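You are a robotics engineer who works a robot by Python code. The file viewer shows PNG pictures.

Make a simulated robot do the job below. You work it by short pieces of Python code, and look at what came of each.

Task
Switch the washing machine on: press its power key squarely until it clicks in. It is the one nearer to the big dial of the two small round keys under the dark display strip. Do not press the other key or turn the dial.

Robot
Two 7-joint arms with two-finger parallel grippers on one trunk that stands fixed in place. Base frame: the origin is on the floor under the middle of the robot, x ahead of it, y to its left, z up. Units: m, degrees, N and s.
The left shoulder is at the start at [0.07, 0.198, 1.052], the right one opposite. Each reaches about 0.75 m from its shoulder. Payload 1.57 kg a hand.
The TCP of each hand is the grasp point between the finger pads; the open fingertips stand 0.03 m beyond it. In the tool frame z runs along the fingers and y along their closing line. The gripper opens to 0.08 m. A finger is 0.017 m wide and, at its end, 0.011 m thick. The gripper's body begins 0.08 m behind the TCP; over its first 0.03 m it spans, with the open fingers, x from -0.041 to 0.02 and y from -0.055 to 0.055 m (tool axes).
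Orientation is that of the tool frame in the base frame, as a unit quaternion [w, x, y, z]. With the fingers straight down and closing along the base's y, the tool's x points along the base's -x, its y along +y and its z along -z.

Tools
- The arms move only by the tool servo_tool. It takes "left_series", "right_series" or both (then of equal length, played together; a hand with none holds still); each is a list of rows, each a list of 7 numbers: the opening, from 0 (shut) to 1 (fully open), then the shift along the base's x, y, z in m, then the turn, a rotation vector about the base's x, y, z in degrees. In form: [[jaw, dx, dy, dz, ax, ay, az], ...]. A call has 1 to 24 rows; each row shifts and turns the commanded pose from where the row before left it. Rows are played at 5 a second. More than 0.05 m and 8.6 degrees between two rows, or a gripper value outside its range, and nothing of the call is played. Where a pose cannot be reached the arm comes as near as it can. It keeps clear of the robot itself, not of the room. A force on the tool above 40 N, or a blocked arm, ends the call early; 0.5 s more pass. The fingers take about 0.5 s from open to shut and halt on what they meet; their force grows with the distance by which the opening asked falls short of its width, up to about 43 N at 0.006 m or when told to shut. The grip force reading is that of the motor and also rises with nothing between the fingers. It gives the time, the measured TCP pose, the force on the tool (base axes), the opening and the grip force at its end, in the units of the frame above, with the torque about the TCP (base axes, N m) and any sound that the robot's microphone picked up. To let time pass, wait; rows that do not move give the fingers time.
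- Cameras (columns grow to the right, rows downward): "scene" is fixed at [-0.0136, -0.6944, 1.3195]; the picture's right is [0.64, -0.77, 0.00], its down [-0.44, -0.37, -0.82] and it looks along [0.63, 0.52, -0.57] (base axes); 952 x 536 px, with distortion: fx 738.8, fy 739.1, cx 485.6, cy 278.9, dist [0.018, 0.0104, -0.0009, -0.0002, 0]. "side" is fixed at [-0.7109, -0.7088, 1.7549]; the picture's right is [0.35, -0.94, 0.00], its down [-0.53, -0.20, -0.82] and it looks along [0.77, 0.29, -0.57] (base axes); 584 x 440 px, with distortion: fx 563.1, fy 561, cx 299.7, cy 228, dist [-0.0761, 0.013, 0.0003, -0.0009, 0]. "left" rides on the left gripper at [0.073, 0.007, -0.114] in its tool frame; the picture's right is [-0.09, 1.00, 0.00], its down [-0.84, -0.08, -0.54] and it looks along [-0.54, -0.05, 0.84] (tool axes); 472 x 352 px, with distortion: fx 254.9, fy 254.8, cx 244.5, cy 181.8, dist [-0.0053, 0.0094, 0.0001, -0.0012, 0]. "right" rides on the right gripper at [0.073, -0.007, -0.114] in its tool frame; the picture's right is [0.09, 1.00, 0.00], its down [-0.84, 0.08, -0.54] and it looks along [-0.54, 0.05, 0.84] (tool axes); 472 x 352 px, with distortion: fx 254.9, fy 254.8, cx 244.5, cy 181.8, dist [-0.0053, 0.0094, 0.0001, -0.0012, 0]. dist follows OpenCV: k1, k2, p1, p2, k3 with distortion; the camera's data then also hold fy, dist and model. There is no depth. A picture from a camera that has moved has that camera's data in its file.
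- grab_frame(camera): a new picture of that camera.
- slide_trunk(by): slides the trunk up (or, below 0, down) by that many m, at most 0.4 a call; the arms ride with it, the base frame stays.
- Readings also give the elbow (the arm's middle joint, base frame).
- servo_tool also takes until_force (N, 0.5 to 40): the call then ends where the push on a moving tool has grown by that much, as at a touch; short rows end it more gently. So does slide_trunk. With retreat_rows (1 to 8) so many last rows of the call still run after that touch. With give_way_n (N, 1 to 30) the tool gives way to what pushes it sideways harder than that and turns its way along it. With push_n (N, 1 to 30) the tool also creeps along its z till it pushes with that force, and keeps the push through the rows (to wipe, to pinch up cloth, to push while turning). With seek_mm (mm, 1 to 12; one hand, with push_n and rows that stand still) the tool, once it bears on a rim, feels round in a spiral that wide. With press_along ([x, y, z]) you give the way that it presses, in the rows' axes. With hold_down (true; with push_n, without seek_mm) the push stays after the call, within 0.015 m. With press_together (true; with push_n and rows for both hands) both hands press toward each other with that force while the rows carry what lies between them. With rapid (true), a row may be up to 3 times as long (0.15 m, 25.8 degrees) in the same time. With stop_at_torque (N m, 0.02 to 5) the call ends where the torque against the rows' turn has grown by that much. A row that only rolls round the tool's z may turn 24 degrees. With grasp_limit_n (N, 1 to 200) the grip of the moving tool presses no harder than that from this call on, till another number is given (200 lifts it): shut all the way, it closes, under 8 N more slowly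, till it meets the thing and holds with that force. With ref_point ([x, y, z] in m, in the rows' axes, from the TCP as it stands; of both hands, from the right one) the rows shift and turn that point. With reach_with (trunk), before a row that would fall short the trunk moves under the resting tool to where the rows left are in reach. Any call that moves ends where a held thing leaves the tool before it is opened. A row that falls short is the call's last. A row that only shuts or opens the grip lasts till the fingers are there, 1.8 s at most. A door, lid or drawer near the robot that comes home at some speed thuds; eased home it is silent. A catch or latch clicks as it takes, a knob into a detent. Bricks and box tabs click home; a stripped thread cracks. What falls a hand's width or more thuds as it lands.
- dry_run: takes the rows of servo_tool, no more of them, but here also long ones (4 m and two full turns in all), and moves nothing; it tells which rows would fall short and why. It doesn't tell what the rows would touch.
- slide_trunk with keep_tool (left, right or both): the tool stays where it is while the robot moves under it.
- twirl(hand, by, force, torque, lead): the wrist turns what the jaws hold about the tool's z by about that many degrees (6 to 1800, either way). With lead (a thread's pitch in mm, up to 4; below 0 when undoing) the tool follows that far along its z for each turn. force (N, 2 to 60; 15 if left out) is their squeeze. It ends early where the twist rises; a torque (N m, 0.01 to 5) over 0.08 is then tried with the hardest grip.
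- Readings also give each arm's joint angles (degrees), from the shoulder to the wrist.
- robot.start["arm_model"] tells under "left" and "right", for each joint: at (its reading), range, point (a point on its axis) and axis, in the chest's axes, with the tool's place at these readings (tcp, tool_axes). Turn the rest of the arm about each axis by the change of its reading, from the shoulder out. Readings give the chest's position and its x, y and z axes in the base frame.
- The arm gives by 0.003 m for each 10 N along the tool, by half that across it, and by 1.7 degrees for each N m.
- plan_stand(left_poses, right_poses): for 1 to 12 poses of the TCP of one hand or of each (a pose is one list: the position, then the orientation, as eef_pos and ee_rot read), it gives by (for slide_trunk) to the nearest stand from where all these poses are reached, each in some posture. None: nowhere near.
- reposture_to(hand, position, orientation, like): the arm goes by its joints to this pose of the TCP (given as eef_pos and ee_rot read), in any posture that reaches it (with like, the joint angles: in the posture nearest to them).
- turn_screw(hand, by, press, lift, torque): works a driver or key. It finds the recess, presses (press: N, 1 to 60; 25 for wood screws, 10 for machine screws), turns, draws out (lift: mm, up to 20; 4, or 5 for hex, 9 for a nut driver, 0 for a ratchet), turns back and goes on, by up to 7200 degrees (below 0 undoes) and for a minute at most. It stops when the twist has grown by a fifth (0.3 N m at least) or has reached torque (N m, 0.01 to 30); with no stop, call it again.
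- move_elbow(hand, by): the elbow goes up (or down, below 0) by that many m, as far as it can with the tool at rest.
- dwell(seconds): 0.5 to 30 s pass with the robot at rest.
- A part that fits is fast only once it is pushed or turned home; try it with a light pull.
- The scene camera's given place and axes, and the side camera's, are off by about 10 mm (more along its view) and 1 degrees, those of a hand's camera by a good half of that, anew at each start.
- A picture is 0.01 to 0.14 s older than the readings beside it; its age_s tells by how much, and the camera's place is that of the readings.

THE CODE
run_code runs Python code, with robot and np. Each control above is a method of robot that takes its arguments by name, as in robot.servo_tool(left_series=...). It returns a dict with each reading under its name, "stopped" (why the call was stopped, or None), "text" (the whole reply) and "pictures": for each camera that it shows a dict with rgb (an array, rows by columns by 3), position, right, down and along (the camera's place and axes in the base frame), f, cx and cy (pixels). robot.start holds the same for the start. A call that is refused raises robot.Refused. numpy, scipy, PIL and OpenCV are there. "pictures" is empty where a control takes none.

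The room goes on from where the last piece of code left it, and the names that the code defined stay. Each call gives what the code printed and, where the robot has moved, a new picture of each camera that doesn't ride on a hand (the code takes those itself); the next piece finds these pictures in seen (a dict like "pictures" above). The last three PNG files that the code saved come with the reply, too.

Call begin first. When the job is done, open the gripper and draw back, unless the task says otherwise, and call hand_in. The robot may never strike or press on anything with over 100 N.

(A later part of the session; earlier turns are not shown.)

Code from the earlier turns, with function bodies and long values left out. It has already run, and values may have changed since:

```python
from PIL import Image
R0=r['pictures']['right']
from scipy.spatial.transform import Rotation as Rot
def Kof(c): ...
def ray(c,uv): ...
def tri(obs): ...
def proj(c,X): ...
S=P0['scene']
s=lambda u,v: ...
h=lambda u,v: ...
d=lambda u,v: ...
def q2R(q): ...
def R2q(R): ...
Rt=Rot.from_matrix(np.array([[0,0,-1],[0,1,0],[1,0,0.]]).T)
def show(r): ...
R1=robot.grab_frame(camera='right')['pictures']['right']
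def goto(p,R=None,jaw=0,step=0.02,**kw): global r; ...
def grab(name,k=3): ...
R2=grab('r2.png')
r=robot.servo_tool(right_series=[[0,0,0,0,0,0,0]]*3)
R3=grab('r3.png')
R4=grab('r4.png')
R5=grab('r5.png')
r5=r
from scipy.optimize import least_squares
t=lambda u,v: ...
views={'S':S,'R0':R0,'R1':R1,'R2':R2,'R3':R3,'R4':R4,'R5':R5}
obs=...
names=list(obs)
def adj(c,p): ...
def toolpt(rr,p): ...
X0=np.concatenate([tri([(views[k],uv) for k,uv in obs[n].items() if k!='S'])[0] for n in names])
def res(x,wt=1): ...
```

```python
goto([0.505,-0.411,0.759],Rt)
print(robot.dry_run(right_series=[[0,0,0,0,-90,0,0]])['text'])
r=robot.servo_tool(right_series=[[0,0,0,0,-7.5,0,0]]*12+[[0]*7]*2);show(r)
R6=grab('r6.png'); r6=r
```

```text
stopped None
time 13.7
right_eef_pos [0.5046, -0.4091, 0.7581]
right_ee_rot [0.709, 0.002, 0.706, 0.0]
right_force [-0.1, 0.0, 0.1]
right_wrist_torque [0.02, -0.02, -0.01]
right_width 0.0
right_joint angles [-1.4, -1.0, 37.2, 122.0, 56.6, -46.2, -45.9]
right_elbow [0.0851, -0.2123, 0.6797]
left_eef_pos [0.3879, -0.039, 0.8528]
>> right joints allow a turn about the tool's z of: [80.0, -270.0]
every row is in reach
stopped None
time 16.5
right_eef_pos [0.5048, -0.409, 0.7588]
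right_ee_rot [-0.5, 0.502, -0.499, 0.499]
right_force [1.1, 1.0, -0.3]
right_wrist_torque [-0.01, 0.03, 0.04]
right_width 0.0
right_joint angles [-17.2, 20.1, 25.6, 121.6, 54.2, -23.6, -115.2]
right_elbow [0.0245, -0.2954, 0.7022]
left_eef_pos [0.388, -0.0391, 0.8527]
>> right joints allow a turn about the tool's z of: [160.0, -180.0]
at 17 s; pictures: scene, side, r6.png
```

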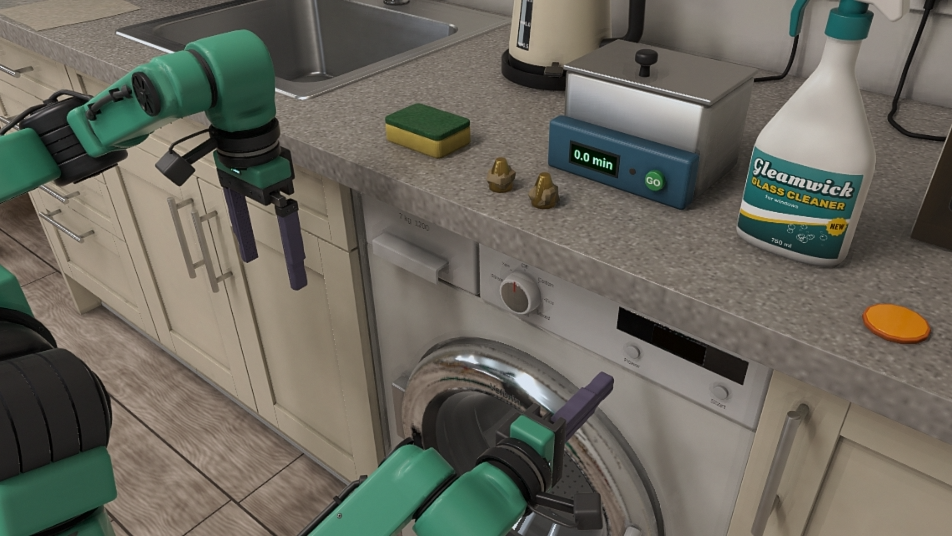

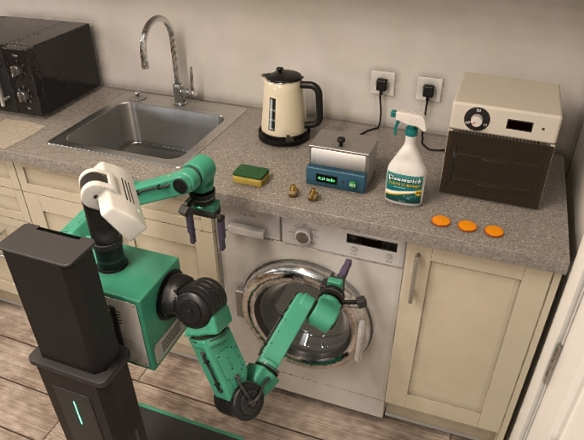

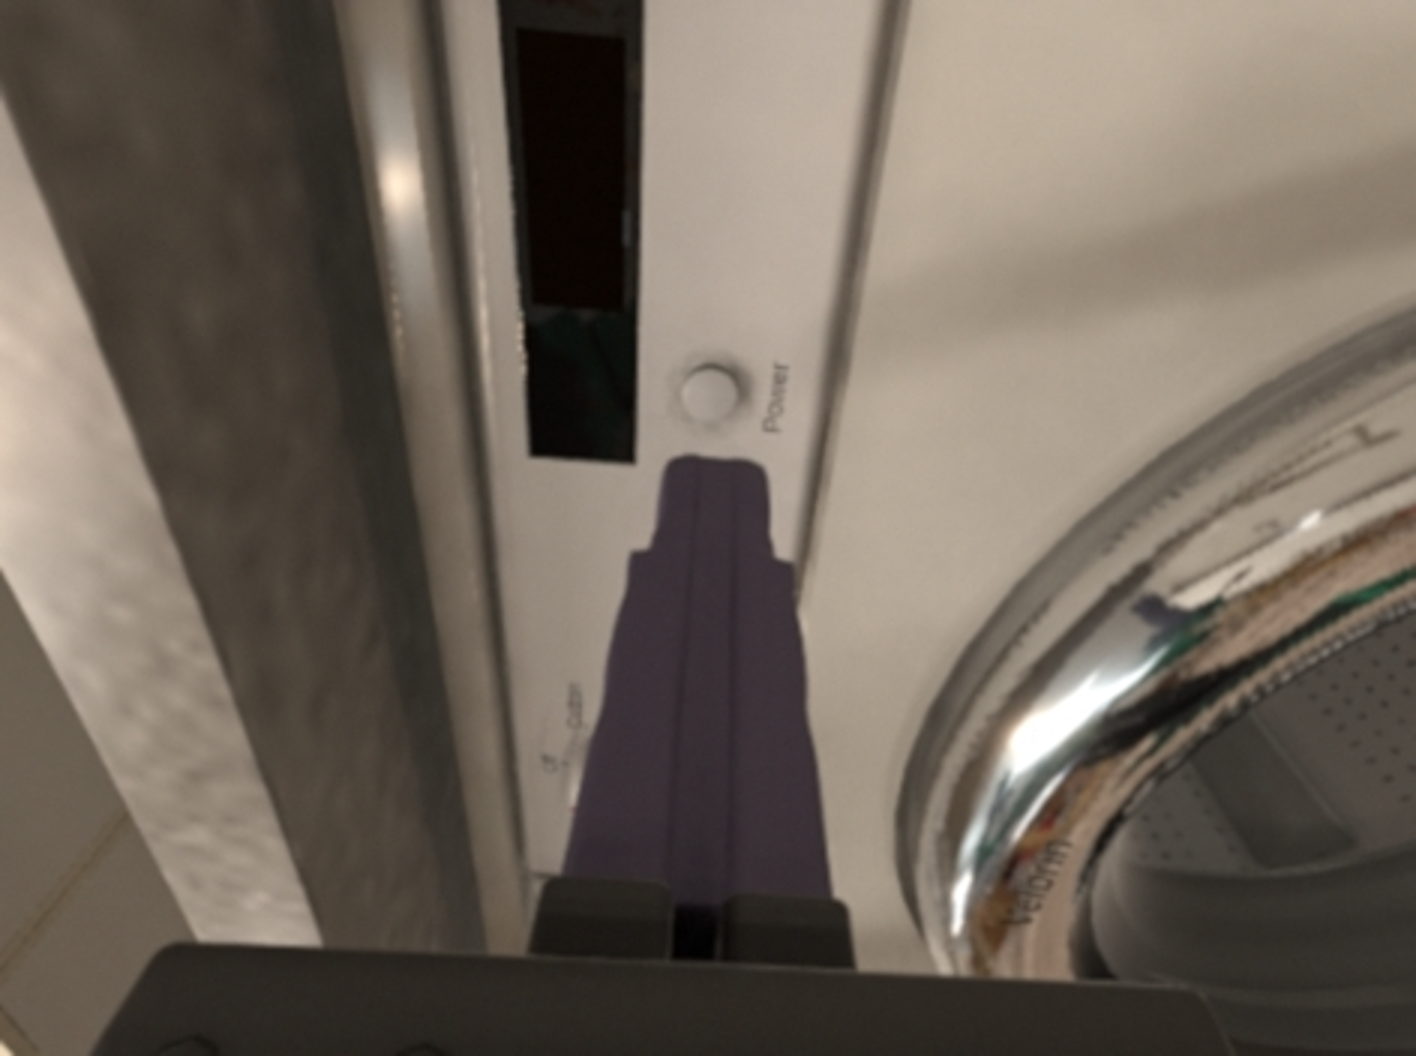

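```python
views['R6']=R6
obs['power']['R6']=t(709,395);obs['dTL']['R6']=t(529,456);obs['dBL']['R6']=t(636,464)
for wt in (0,0.5,1):
    f=least_squares(res,np.r_[np.zeros(12),X0],args=(wt,),x_scale=0.01)
    print(wt,f.cost,f.x[:12].round(4));print(dict(zip(names,f.x[12:].reshape(-1,3).round(4).tolist())))
    print(res(f.x)[-6:].round(2))
print(res(f.x)[:16].round(1))
```

```text
0 46.01953307511732 [ 0.0075 -0.0026 -0.0045  0.0085 -0.0115 -0.0016 -0.0039  0.0033  0.0048
  0.0039  0.0027  0.0118]
{'power': [0.5901, -0.4085, 0.7602], 'start': [0.5889, -0.515, 0.7609], 'dTL': [0.5929, -0.3837, 0.812], 'dBL': [0.5933, -0.3835, 0.7807], 'dTR': [0.5925, -0.5346, 0.8128], 'dBR': [0.5925, -0.5347, 0.7815], 'red': [0.5728, -0.2515, 0.7851]}
[-2.03 -2.67 -4.54 -2.11  0.95 -1.51]
0.5 50.556281515302416 [ 0.0074 -0.0032 -0.0044  0.0067 -0.0113 -0.0015 -0.004   0.0034  0.0047
  0.0042  0.003   0.0117]
{'power': [0.5905, -0.4086, 0.7602], 'start': [0.5893, -0.5151, 0.7608], 'dTL': [0.5932, -0.3838, 0.8121], 'dBL': [0.5937, -0.3836, 0.7807], 'dTR': [0.5928, -0.5347, 0.8127], 'dBR': [0.5928, -0.5348, 0.7815], 'red': [0.5732, -0.2515, 0.7851]}
[-1.89 -2.19 -4.41 -1.79  1.   -1.19]
1 61.18182370869235 [ 0.0071 -0.0043 -0.0041  0.0036 -0.0108 -0.0013 -0.004   0.0037  0.0047
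  0.0048  0.0035  0.0114]
{'power': [0.5911, -0.4087, 0.7602], 'start': [0.5899, -0.5153, 0.7608], 'dTL': [0.5936, -0.3839, 0.8121], 'dBL': [0.5942, -0.3838, 0.7807], 'dTR': [0.5934, -0.5349, 0.8127], 'dBR': [0.5935, -0.535, 0.7815], 'red': [0.5738, -0.2516, 0.7851]}
[-1.53 -1.4  -4.11 -1.28  1.16 -0.65]
[ 1.3 -0.1  0.9  0.3 -1.9 -0.6  1.6 -1.   0.9  1.   0.1  1.2 -0.4  0.5
  1.4 -0. ]
at 17 s; pictures: none, as the robot has not moved
```

```python
Rp=Rot.from_rotvec([-np.pi/2,0,0])*Rt
goto([0.549,-0.4087,0.760],Rp,step=0.008,until_force=4)
r=robot.dwell(seconds=0.5);show(r)
R7=grab('r7.png')
def sc(name):
    c=robot.grab_frame(camera='scene')['pictures']['scene']
    Image.fromarray(c['rgb'][290:410,580:760]).resize((1260,840),Image.BICUBIC).save(name);return c
S7=sc('s7.png')
```

```text
stopped None
time 18.8
right_eef_pos [0.5493, -0.4074, 0.7595]
right_ee_rot [0.5, -0.499, 0.501, -0.5]
right_force [-0.4, 0.4, 1.0]
right_wrist_torque [-0.01, -0.02, 0.0]
right_width 0.0
right_joint angles [-6.3, 20.4, 20.5, 113.0, 48.3, -24.4, -113.0]
right_elbow [0.071, -0.2948, 0.6989]
left_eef_pos [0.3881, -0.0391, 0.8526]
>> right joints allow a turn about the tool's z of: [170.0, -180.0]
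stopped None
time 19.3
right_eef_pos [0.5493, -0.4075, 0.7595]
right_ee_rot [0.5, -0.499, 0.501, -0.5]
right_force [-0.1, 0.1, -0.6]
right_wrist_torque [-0.02, 0.02, 0.0]
right_width 0.0
right_joint angles [-6.2, 20.3, 20.5, 113.0, 48.2, -24.4, -113.0]
right_elbow [0.071, -0.2948, 0.6989]
left_eef_pos [0.3881, -0.039, 0.8526]
at 19 s; pictures: scene, side, r7.png, s7.png
```

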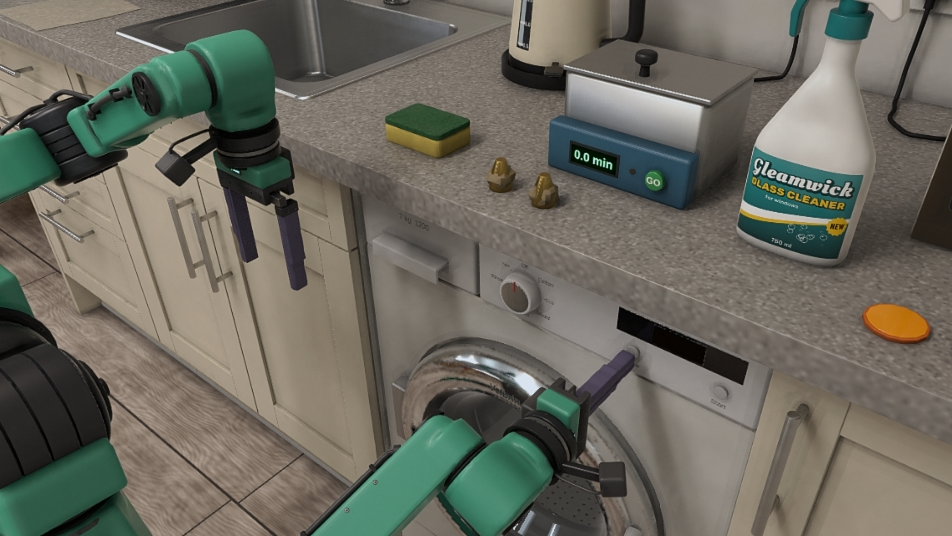

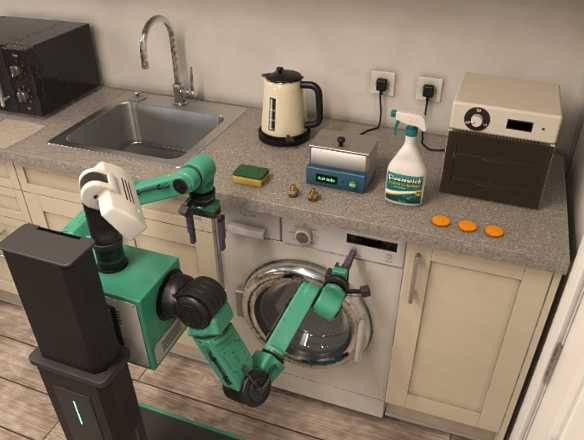

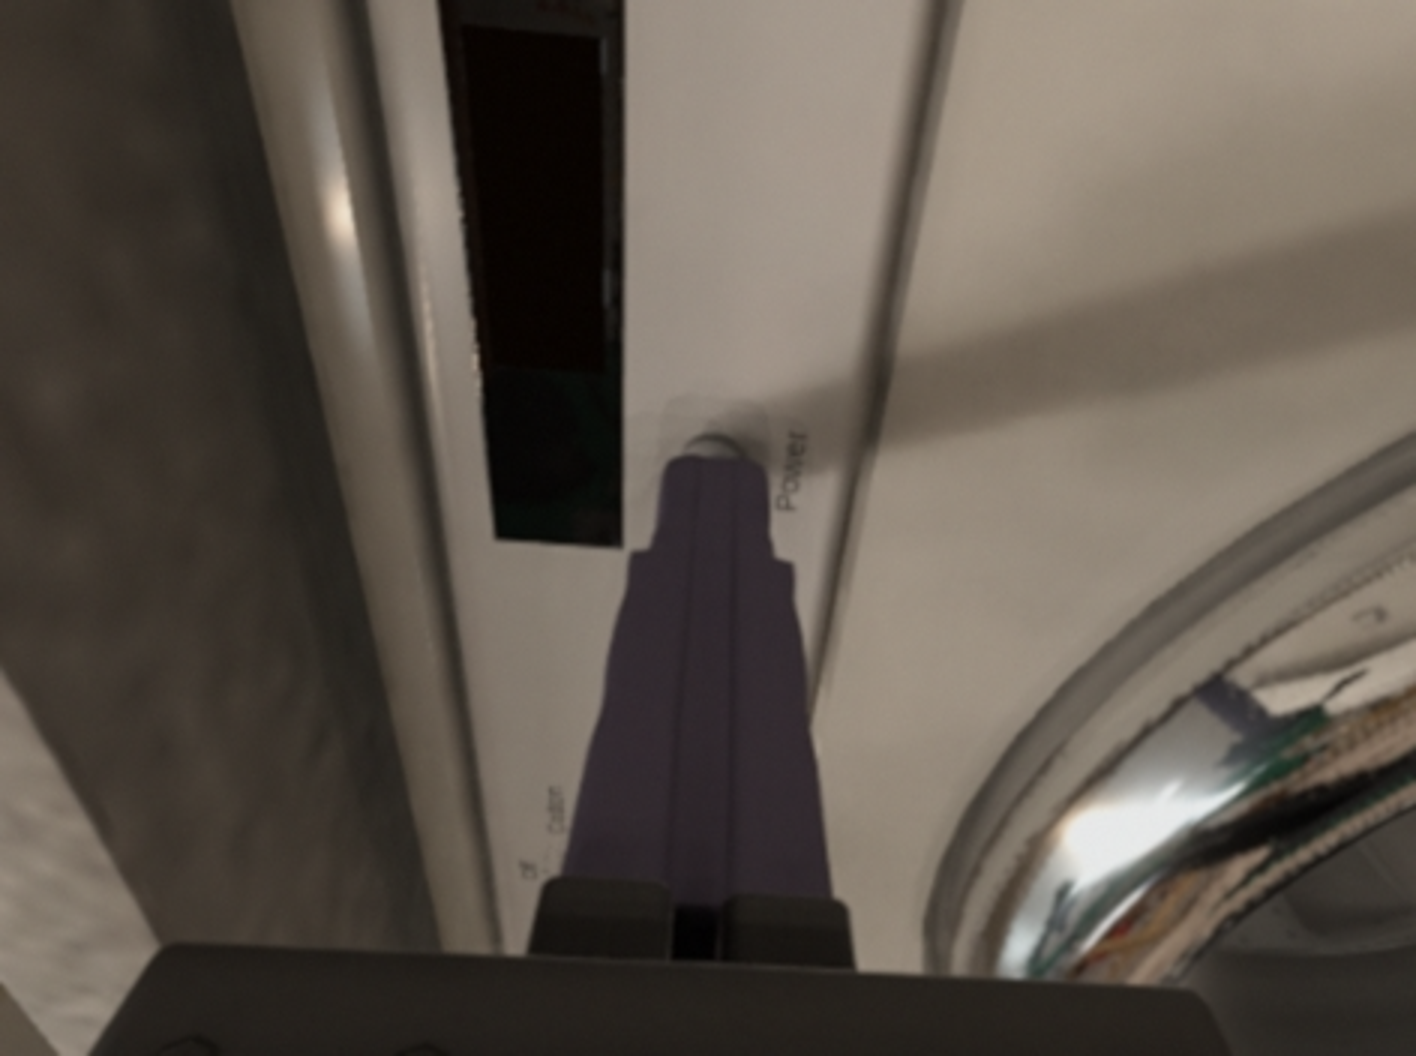

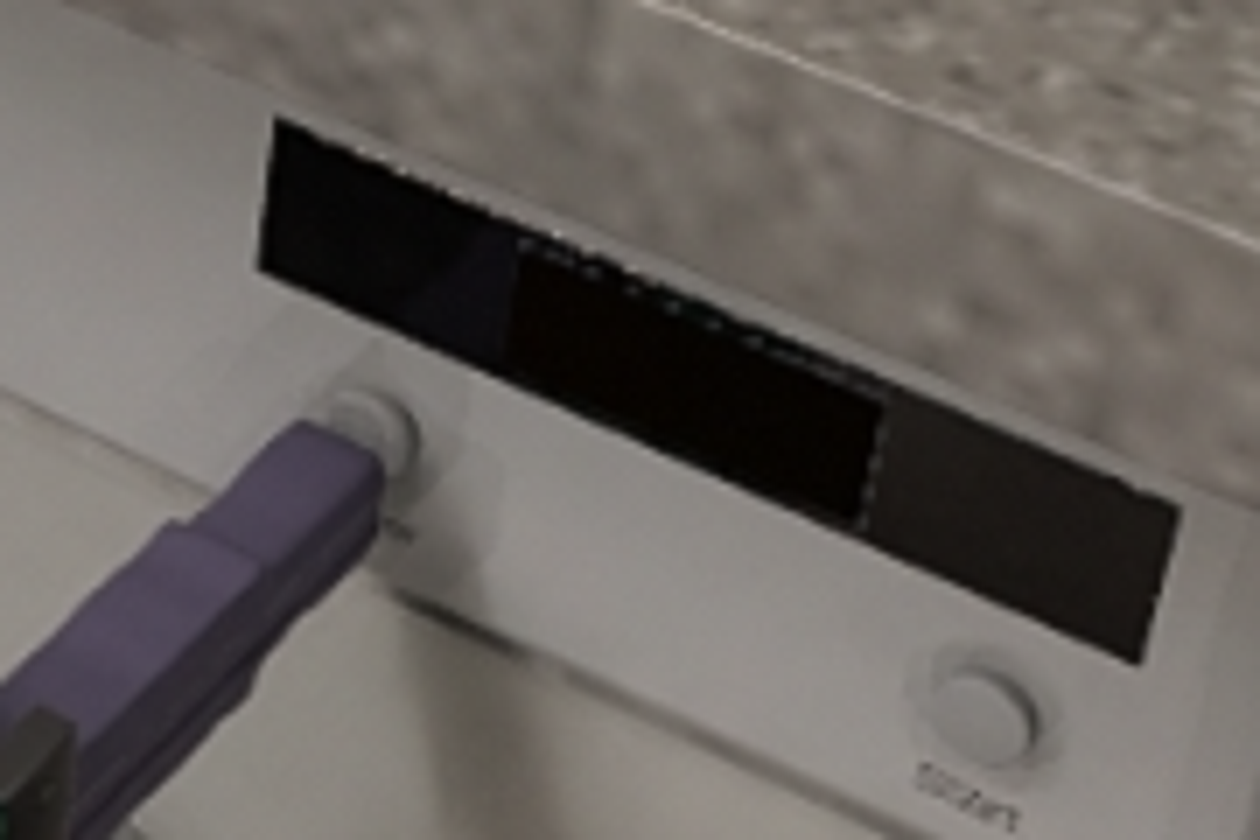

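```python
r=robot.servo_tool(right_series=[[0,0.003,-0.001,0.0008,0,0,0],[0]*7]);show(r)
r=robot.servo_tool(right_series=[[0,0.001,0,0,0,0,0]]*18+[[0,-0.01,0,0,0,0,0]]*3,until_force=8,retreat_rows=3)
print(r['text'])
R8=grab('r8.png');S8=sc('s8.png')
```

```text
stopped None
time 20.0
right_eef_pos [0.5524, -0.4089, 0.7608]
right_ee_rot [0.5, -0.499, 0.501, -0.5]
right_force [-0.2, -0.7, -0.1]
right_wrist_torque [0.03, 0.01, 0.01]
right_width 0.0
right_joint angles [-5.5, 20.6, 20.3, 112.4, 48.1, -24.6, -112.9]
right_elbow [0.0742, -0.2959, 0.7]
left_eef_pos [0.388, -0.039, 0.8527]
>> right joints allow a turn about the tool's z of: [170.0, -180.0]
time: 24.4
left_eef_pos: [0.388, -0.0391, 0.8527]
left_ee_rot: [-0.001, 0.0, 1.0, 0.001]
left_force: [-0.6, -0.1, 0.4]
left_wrist_torque: [0.01, 0.03, 0.0]
left_width: 0.0802
left_grip_force: 0.0
left_joint angles: [89.0, 11.1, -63.8, 104.1, 95.8, -115.5, 94.2]
left_elbow: [0.3199, 0.2236, 0.9408]
right_eef_pos: [0.5336, -0.4111, 0.7605]
right_ee_rot: [0.5, -0.499, 0.501, -0.5]
right_force: [0.4, -0.2, 0.1]
right_wrist_torque: [-0.01, 0.01, 0.0]
right_width: 0.0
right_grip_force: 33.5
right_joint angles: [-10.4, 21.1, 22.0, 116.2, 49.1, -23.7, -111.8]
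right_elbow: [0.05, -0.3005, 0.7019]
right joints allow a turn about the tool's z of: [160.0, -180.0]
a touch in row 14; it went on from row 19
trunk travel left (down, up): [-0.504, 0.436]
chest position: [0.0019, -0.0007, 0.9314]
chest axes: [[1.0, 0.0001, -0.0021], [-0.0001, 1.0, 0.0011], [0.0021, -0.0011, 1.0]]
heard: click
at 24 s; pictures: scene, side, r8.png, s8.png
```

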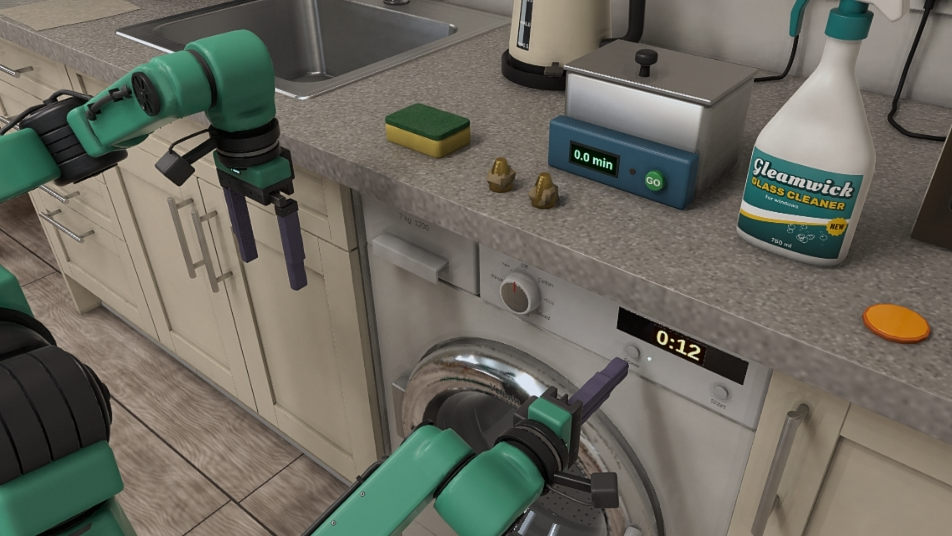

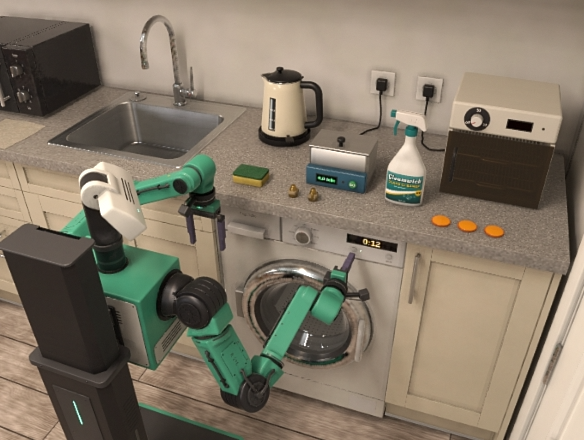

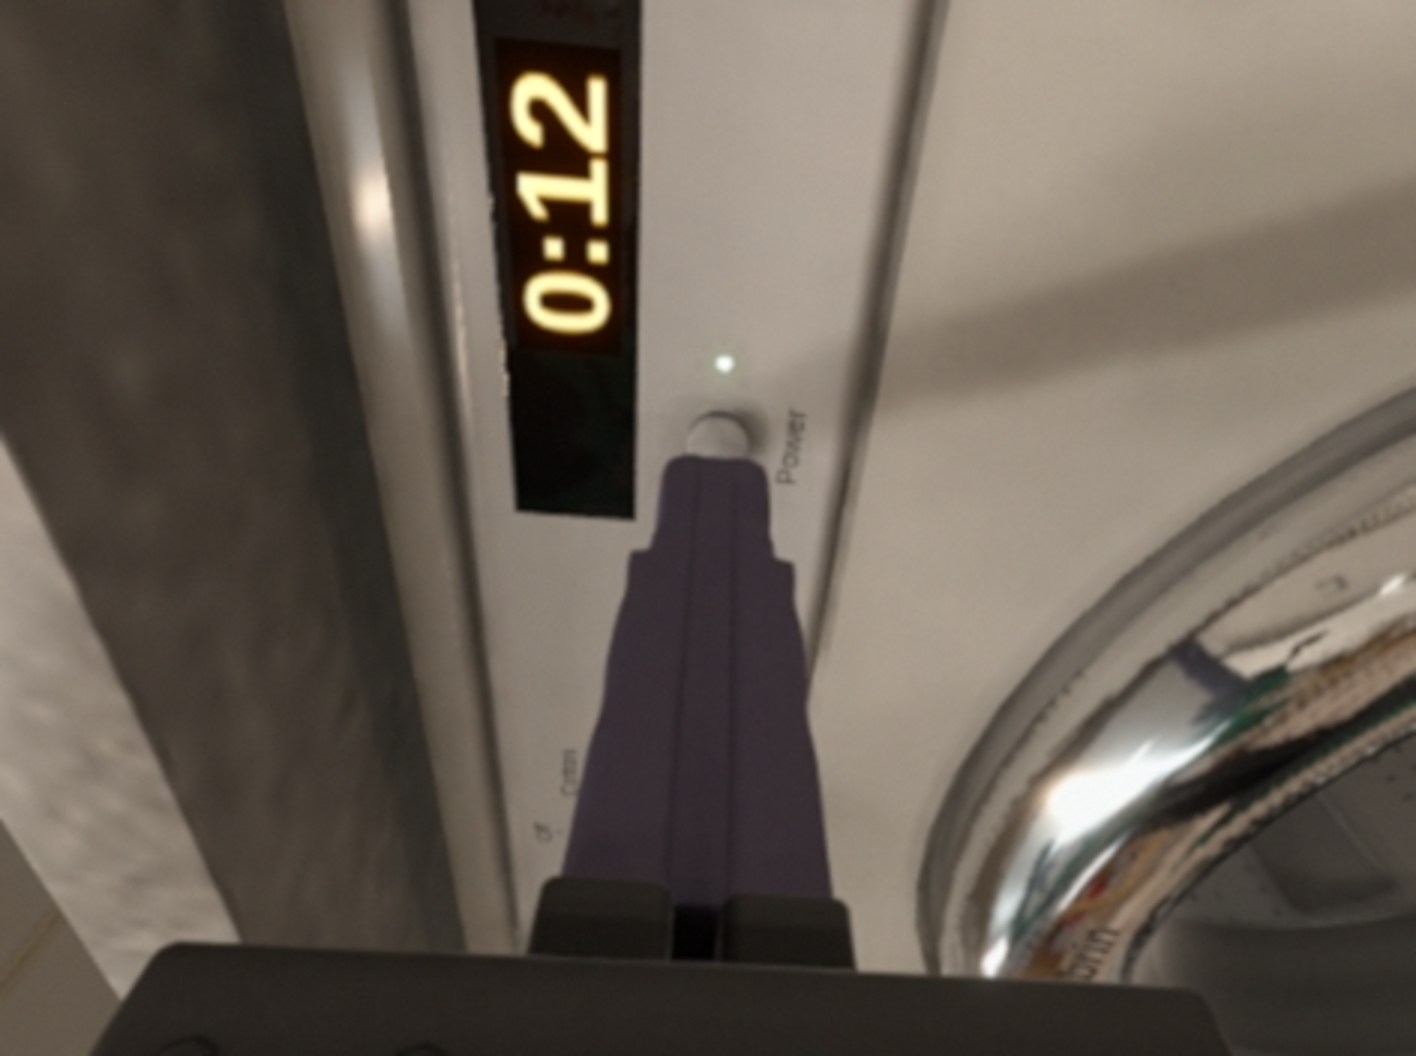

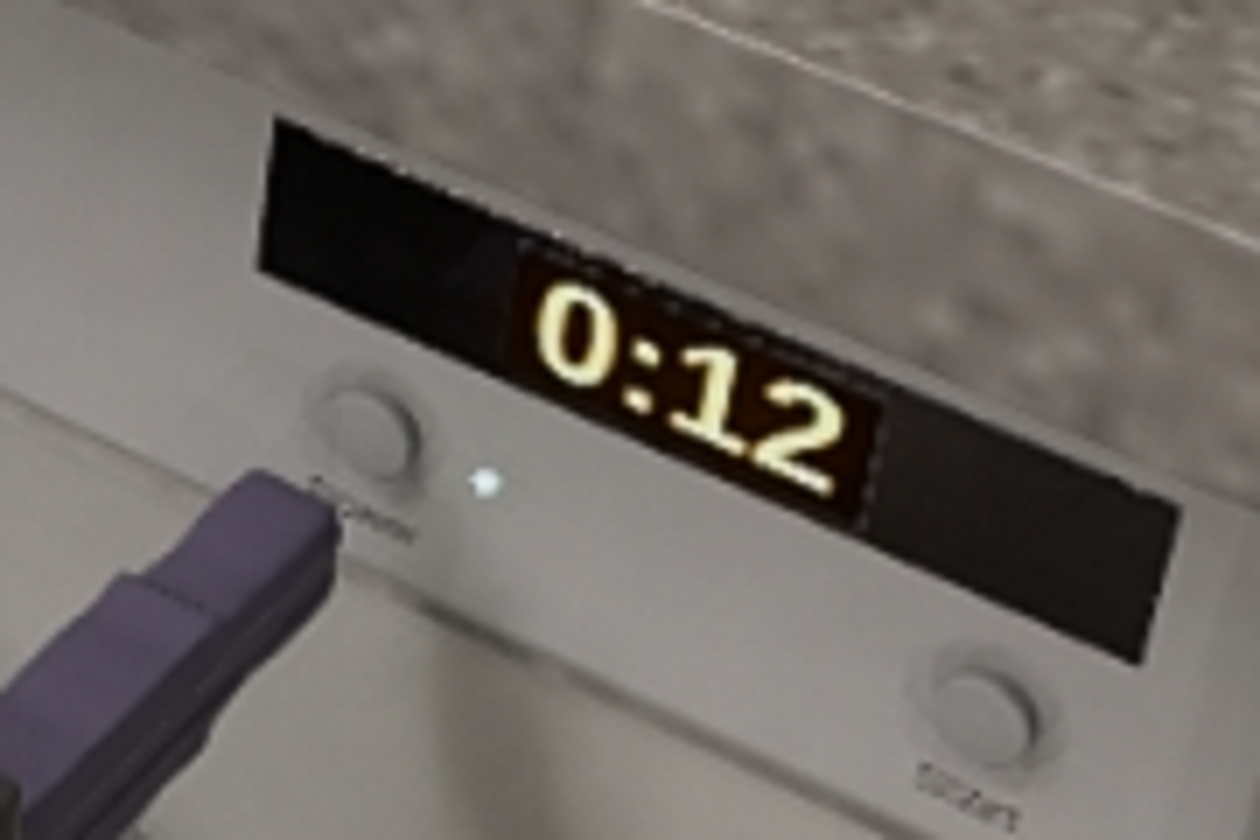

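```python
goto([0.43,-0.43,0.76],jaw=0)
r=robot.servo_tool(right_series=[[1,0,0,0,0,0,0]]*3);show(r)
r=robot.dwell(seconds=4);show(r)
S9=sc('s9.png')
```

```text
stopped None
time 26.1
right_eef_pos [0.4291, -0.4276, 0.7592]
right_ee_rot [0.5, -0.498, 0.501, -0.501]
right_force [0.6, 0.2, -0.5]
right_wrist_torque [-0.01, 0.0, -0.02]
right_width 0.0
right_joint angles [-41.8, 25.1, 38.2, 131.8, 75.6, -14.1, -122.2]
right_elbow [-0.0597, -0.3189, 0.7536]
left_eef_pos [0.3879, -0.039, 0.8527]
>> right joints allow a turn about the tool's z of: [310.0, -180.0]
stopped None
time 27.5
right_eef_pos [0.4302, -0.4282, 0.7611]
right_ee_rot [0.499, -0.499, 0.503, -0.499]
right_force [0.0, 0.1, 0.0]
right_wrist_torque [-0.04, 0.0, 0.01]
right_width 0.0798
right_joint angles [-41.6, 25.1, 38.3, 131.8, 75.2, -14.4, -121.6]
right_elbow [-0.0585, -0.3203, 0.7548]
left_eef_pos [0.388, -0.039, 0.8526]
>> right joints allow a turn about the tool's z of: [310.0, -180.0]
stopped None
time 31.5
right_eef_pos [0.4302, -0.4282, 0.7611]
right_ee_rot [0.499, -0.499, 0.503, -0.499]
right_force [-0.1, 0.8, -0.1]
right_wrist_torque [-0.01, 0.0, 0.01]
right_width 0.0798
right_joint angles [-41.6, 25.1, 38.3, 131.9, 75.2, -14.4, -121.6]
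right_elbow [-0.0585, -0.3203, 0.7548]
left_eef_pos [0.388, -0.039, 0.8526]
at 32 s; pictures: scene, side, s9.png
```

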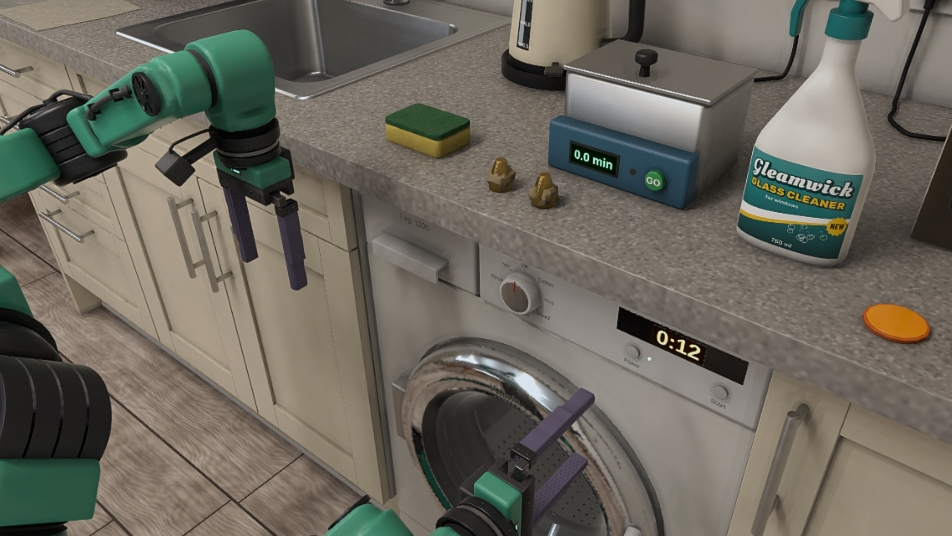

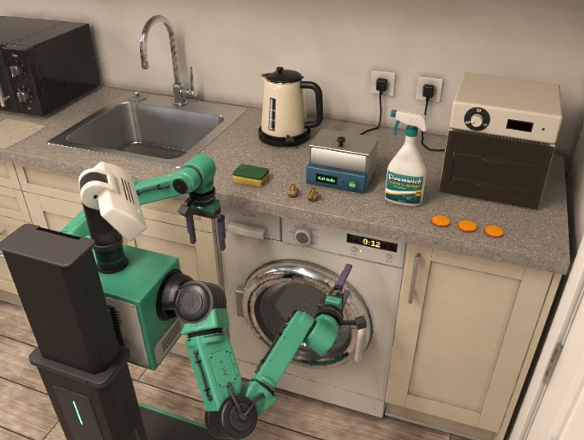

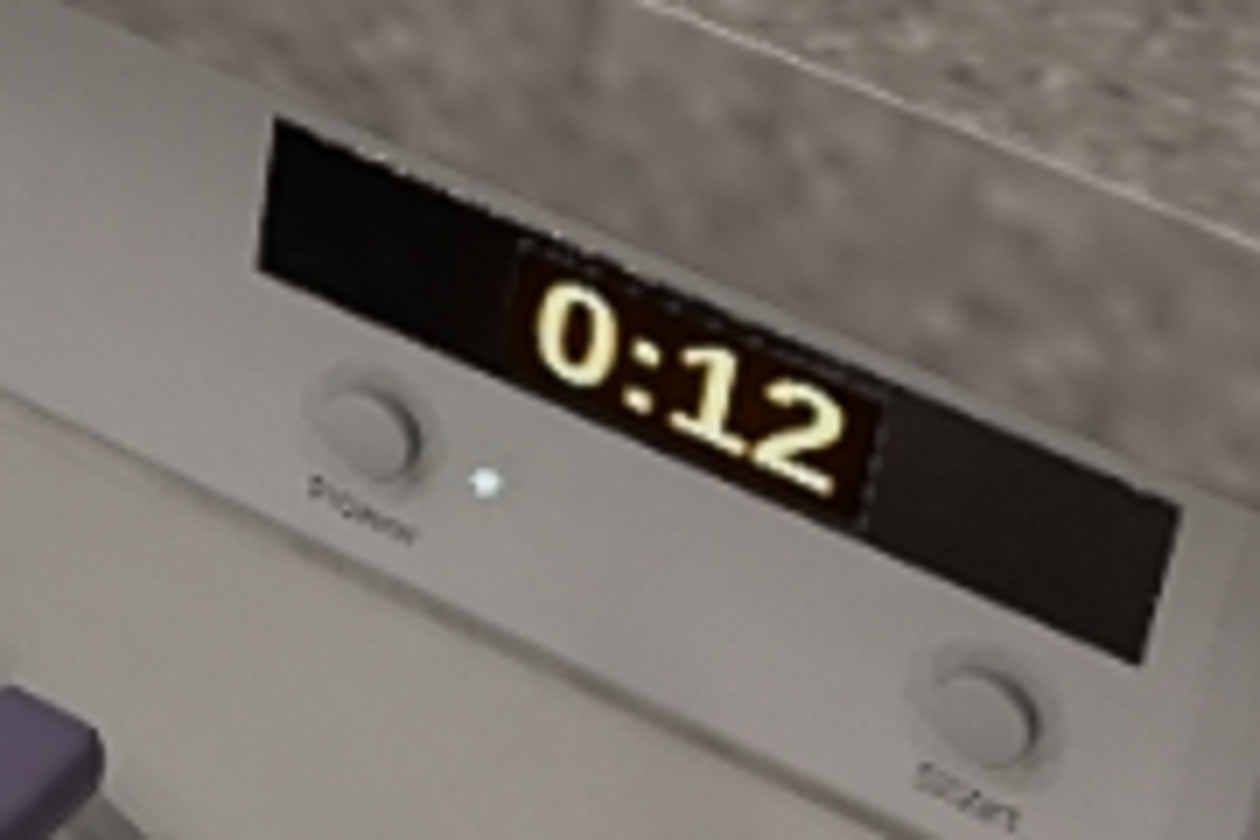

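Request:
hand_in()

```text
Handed in.
```

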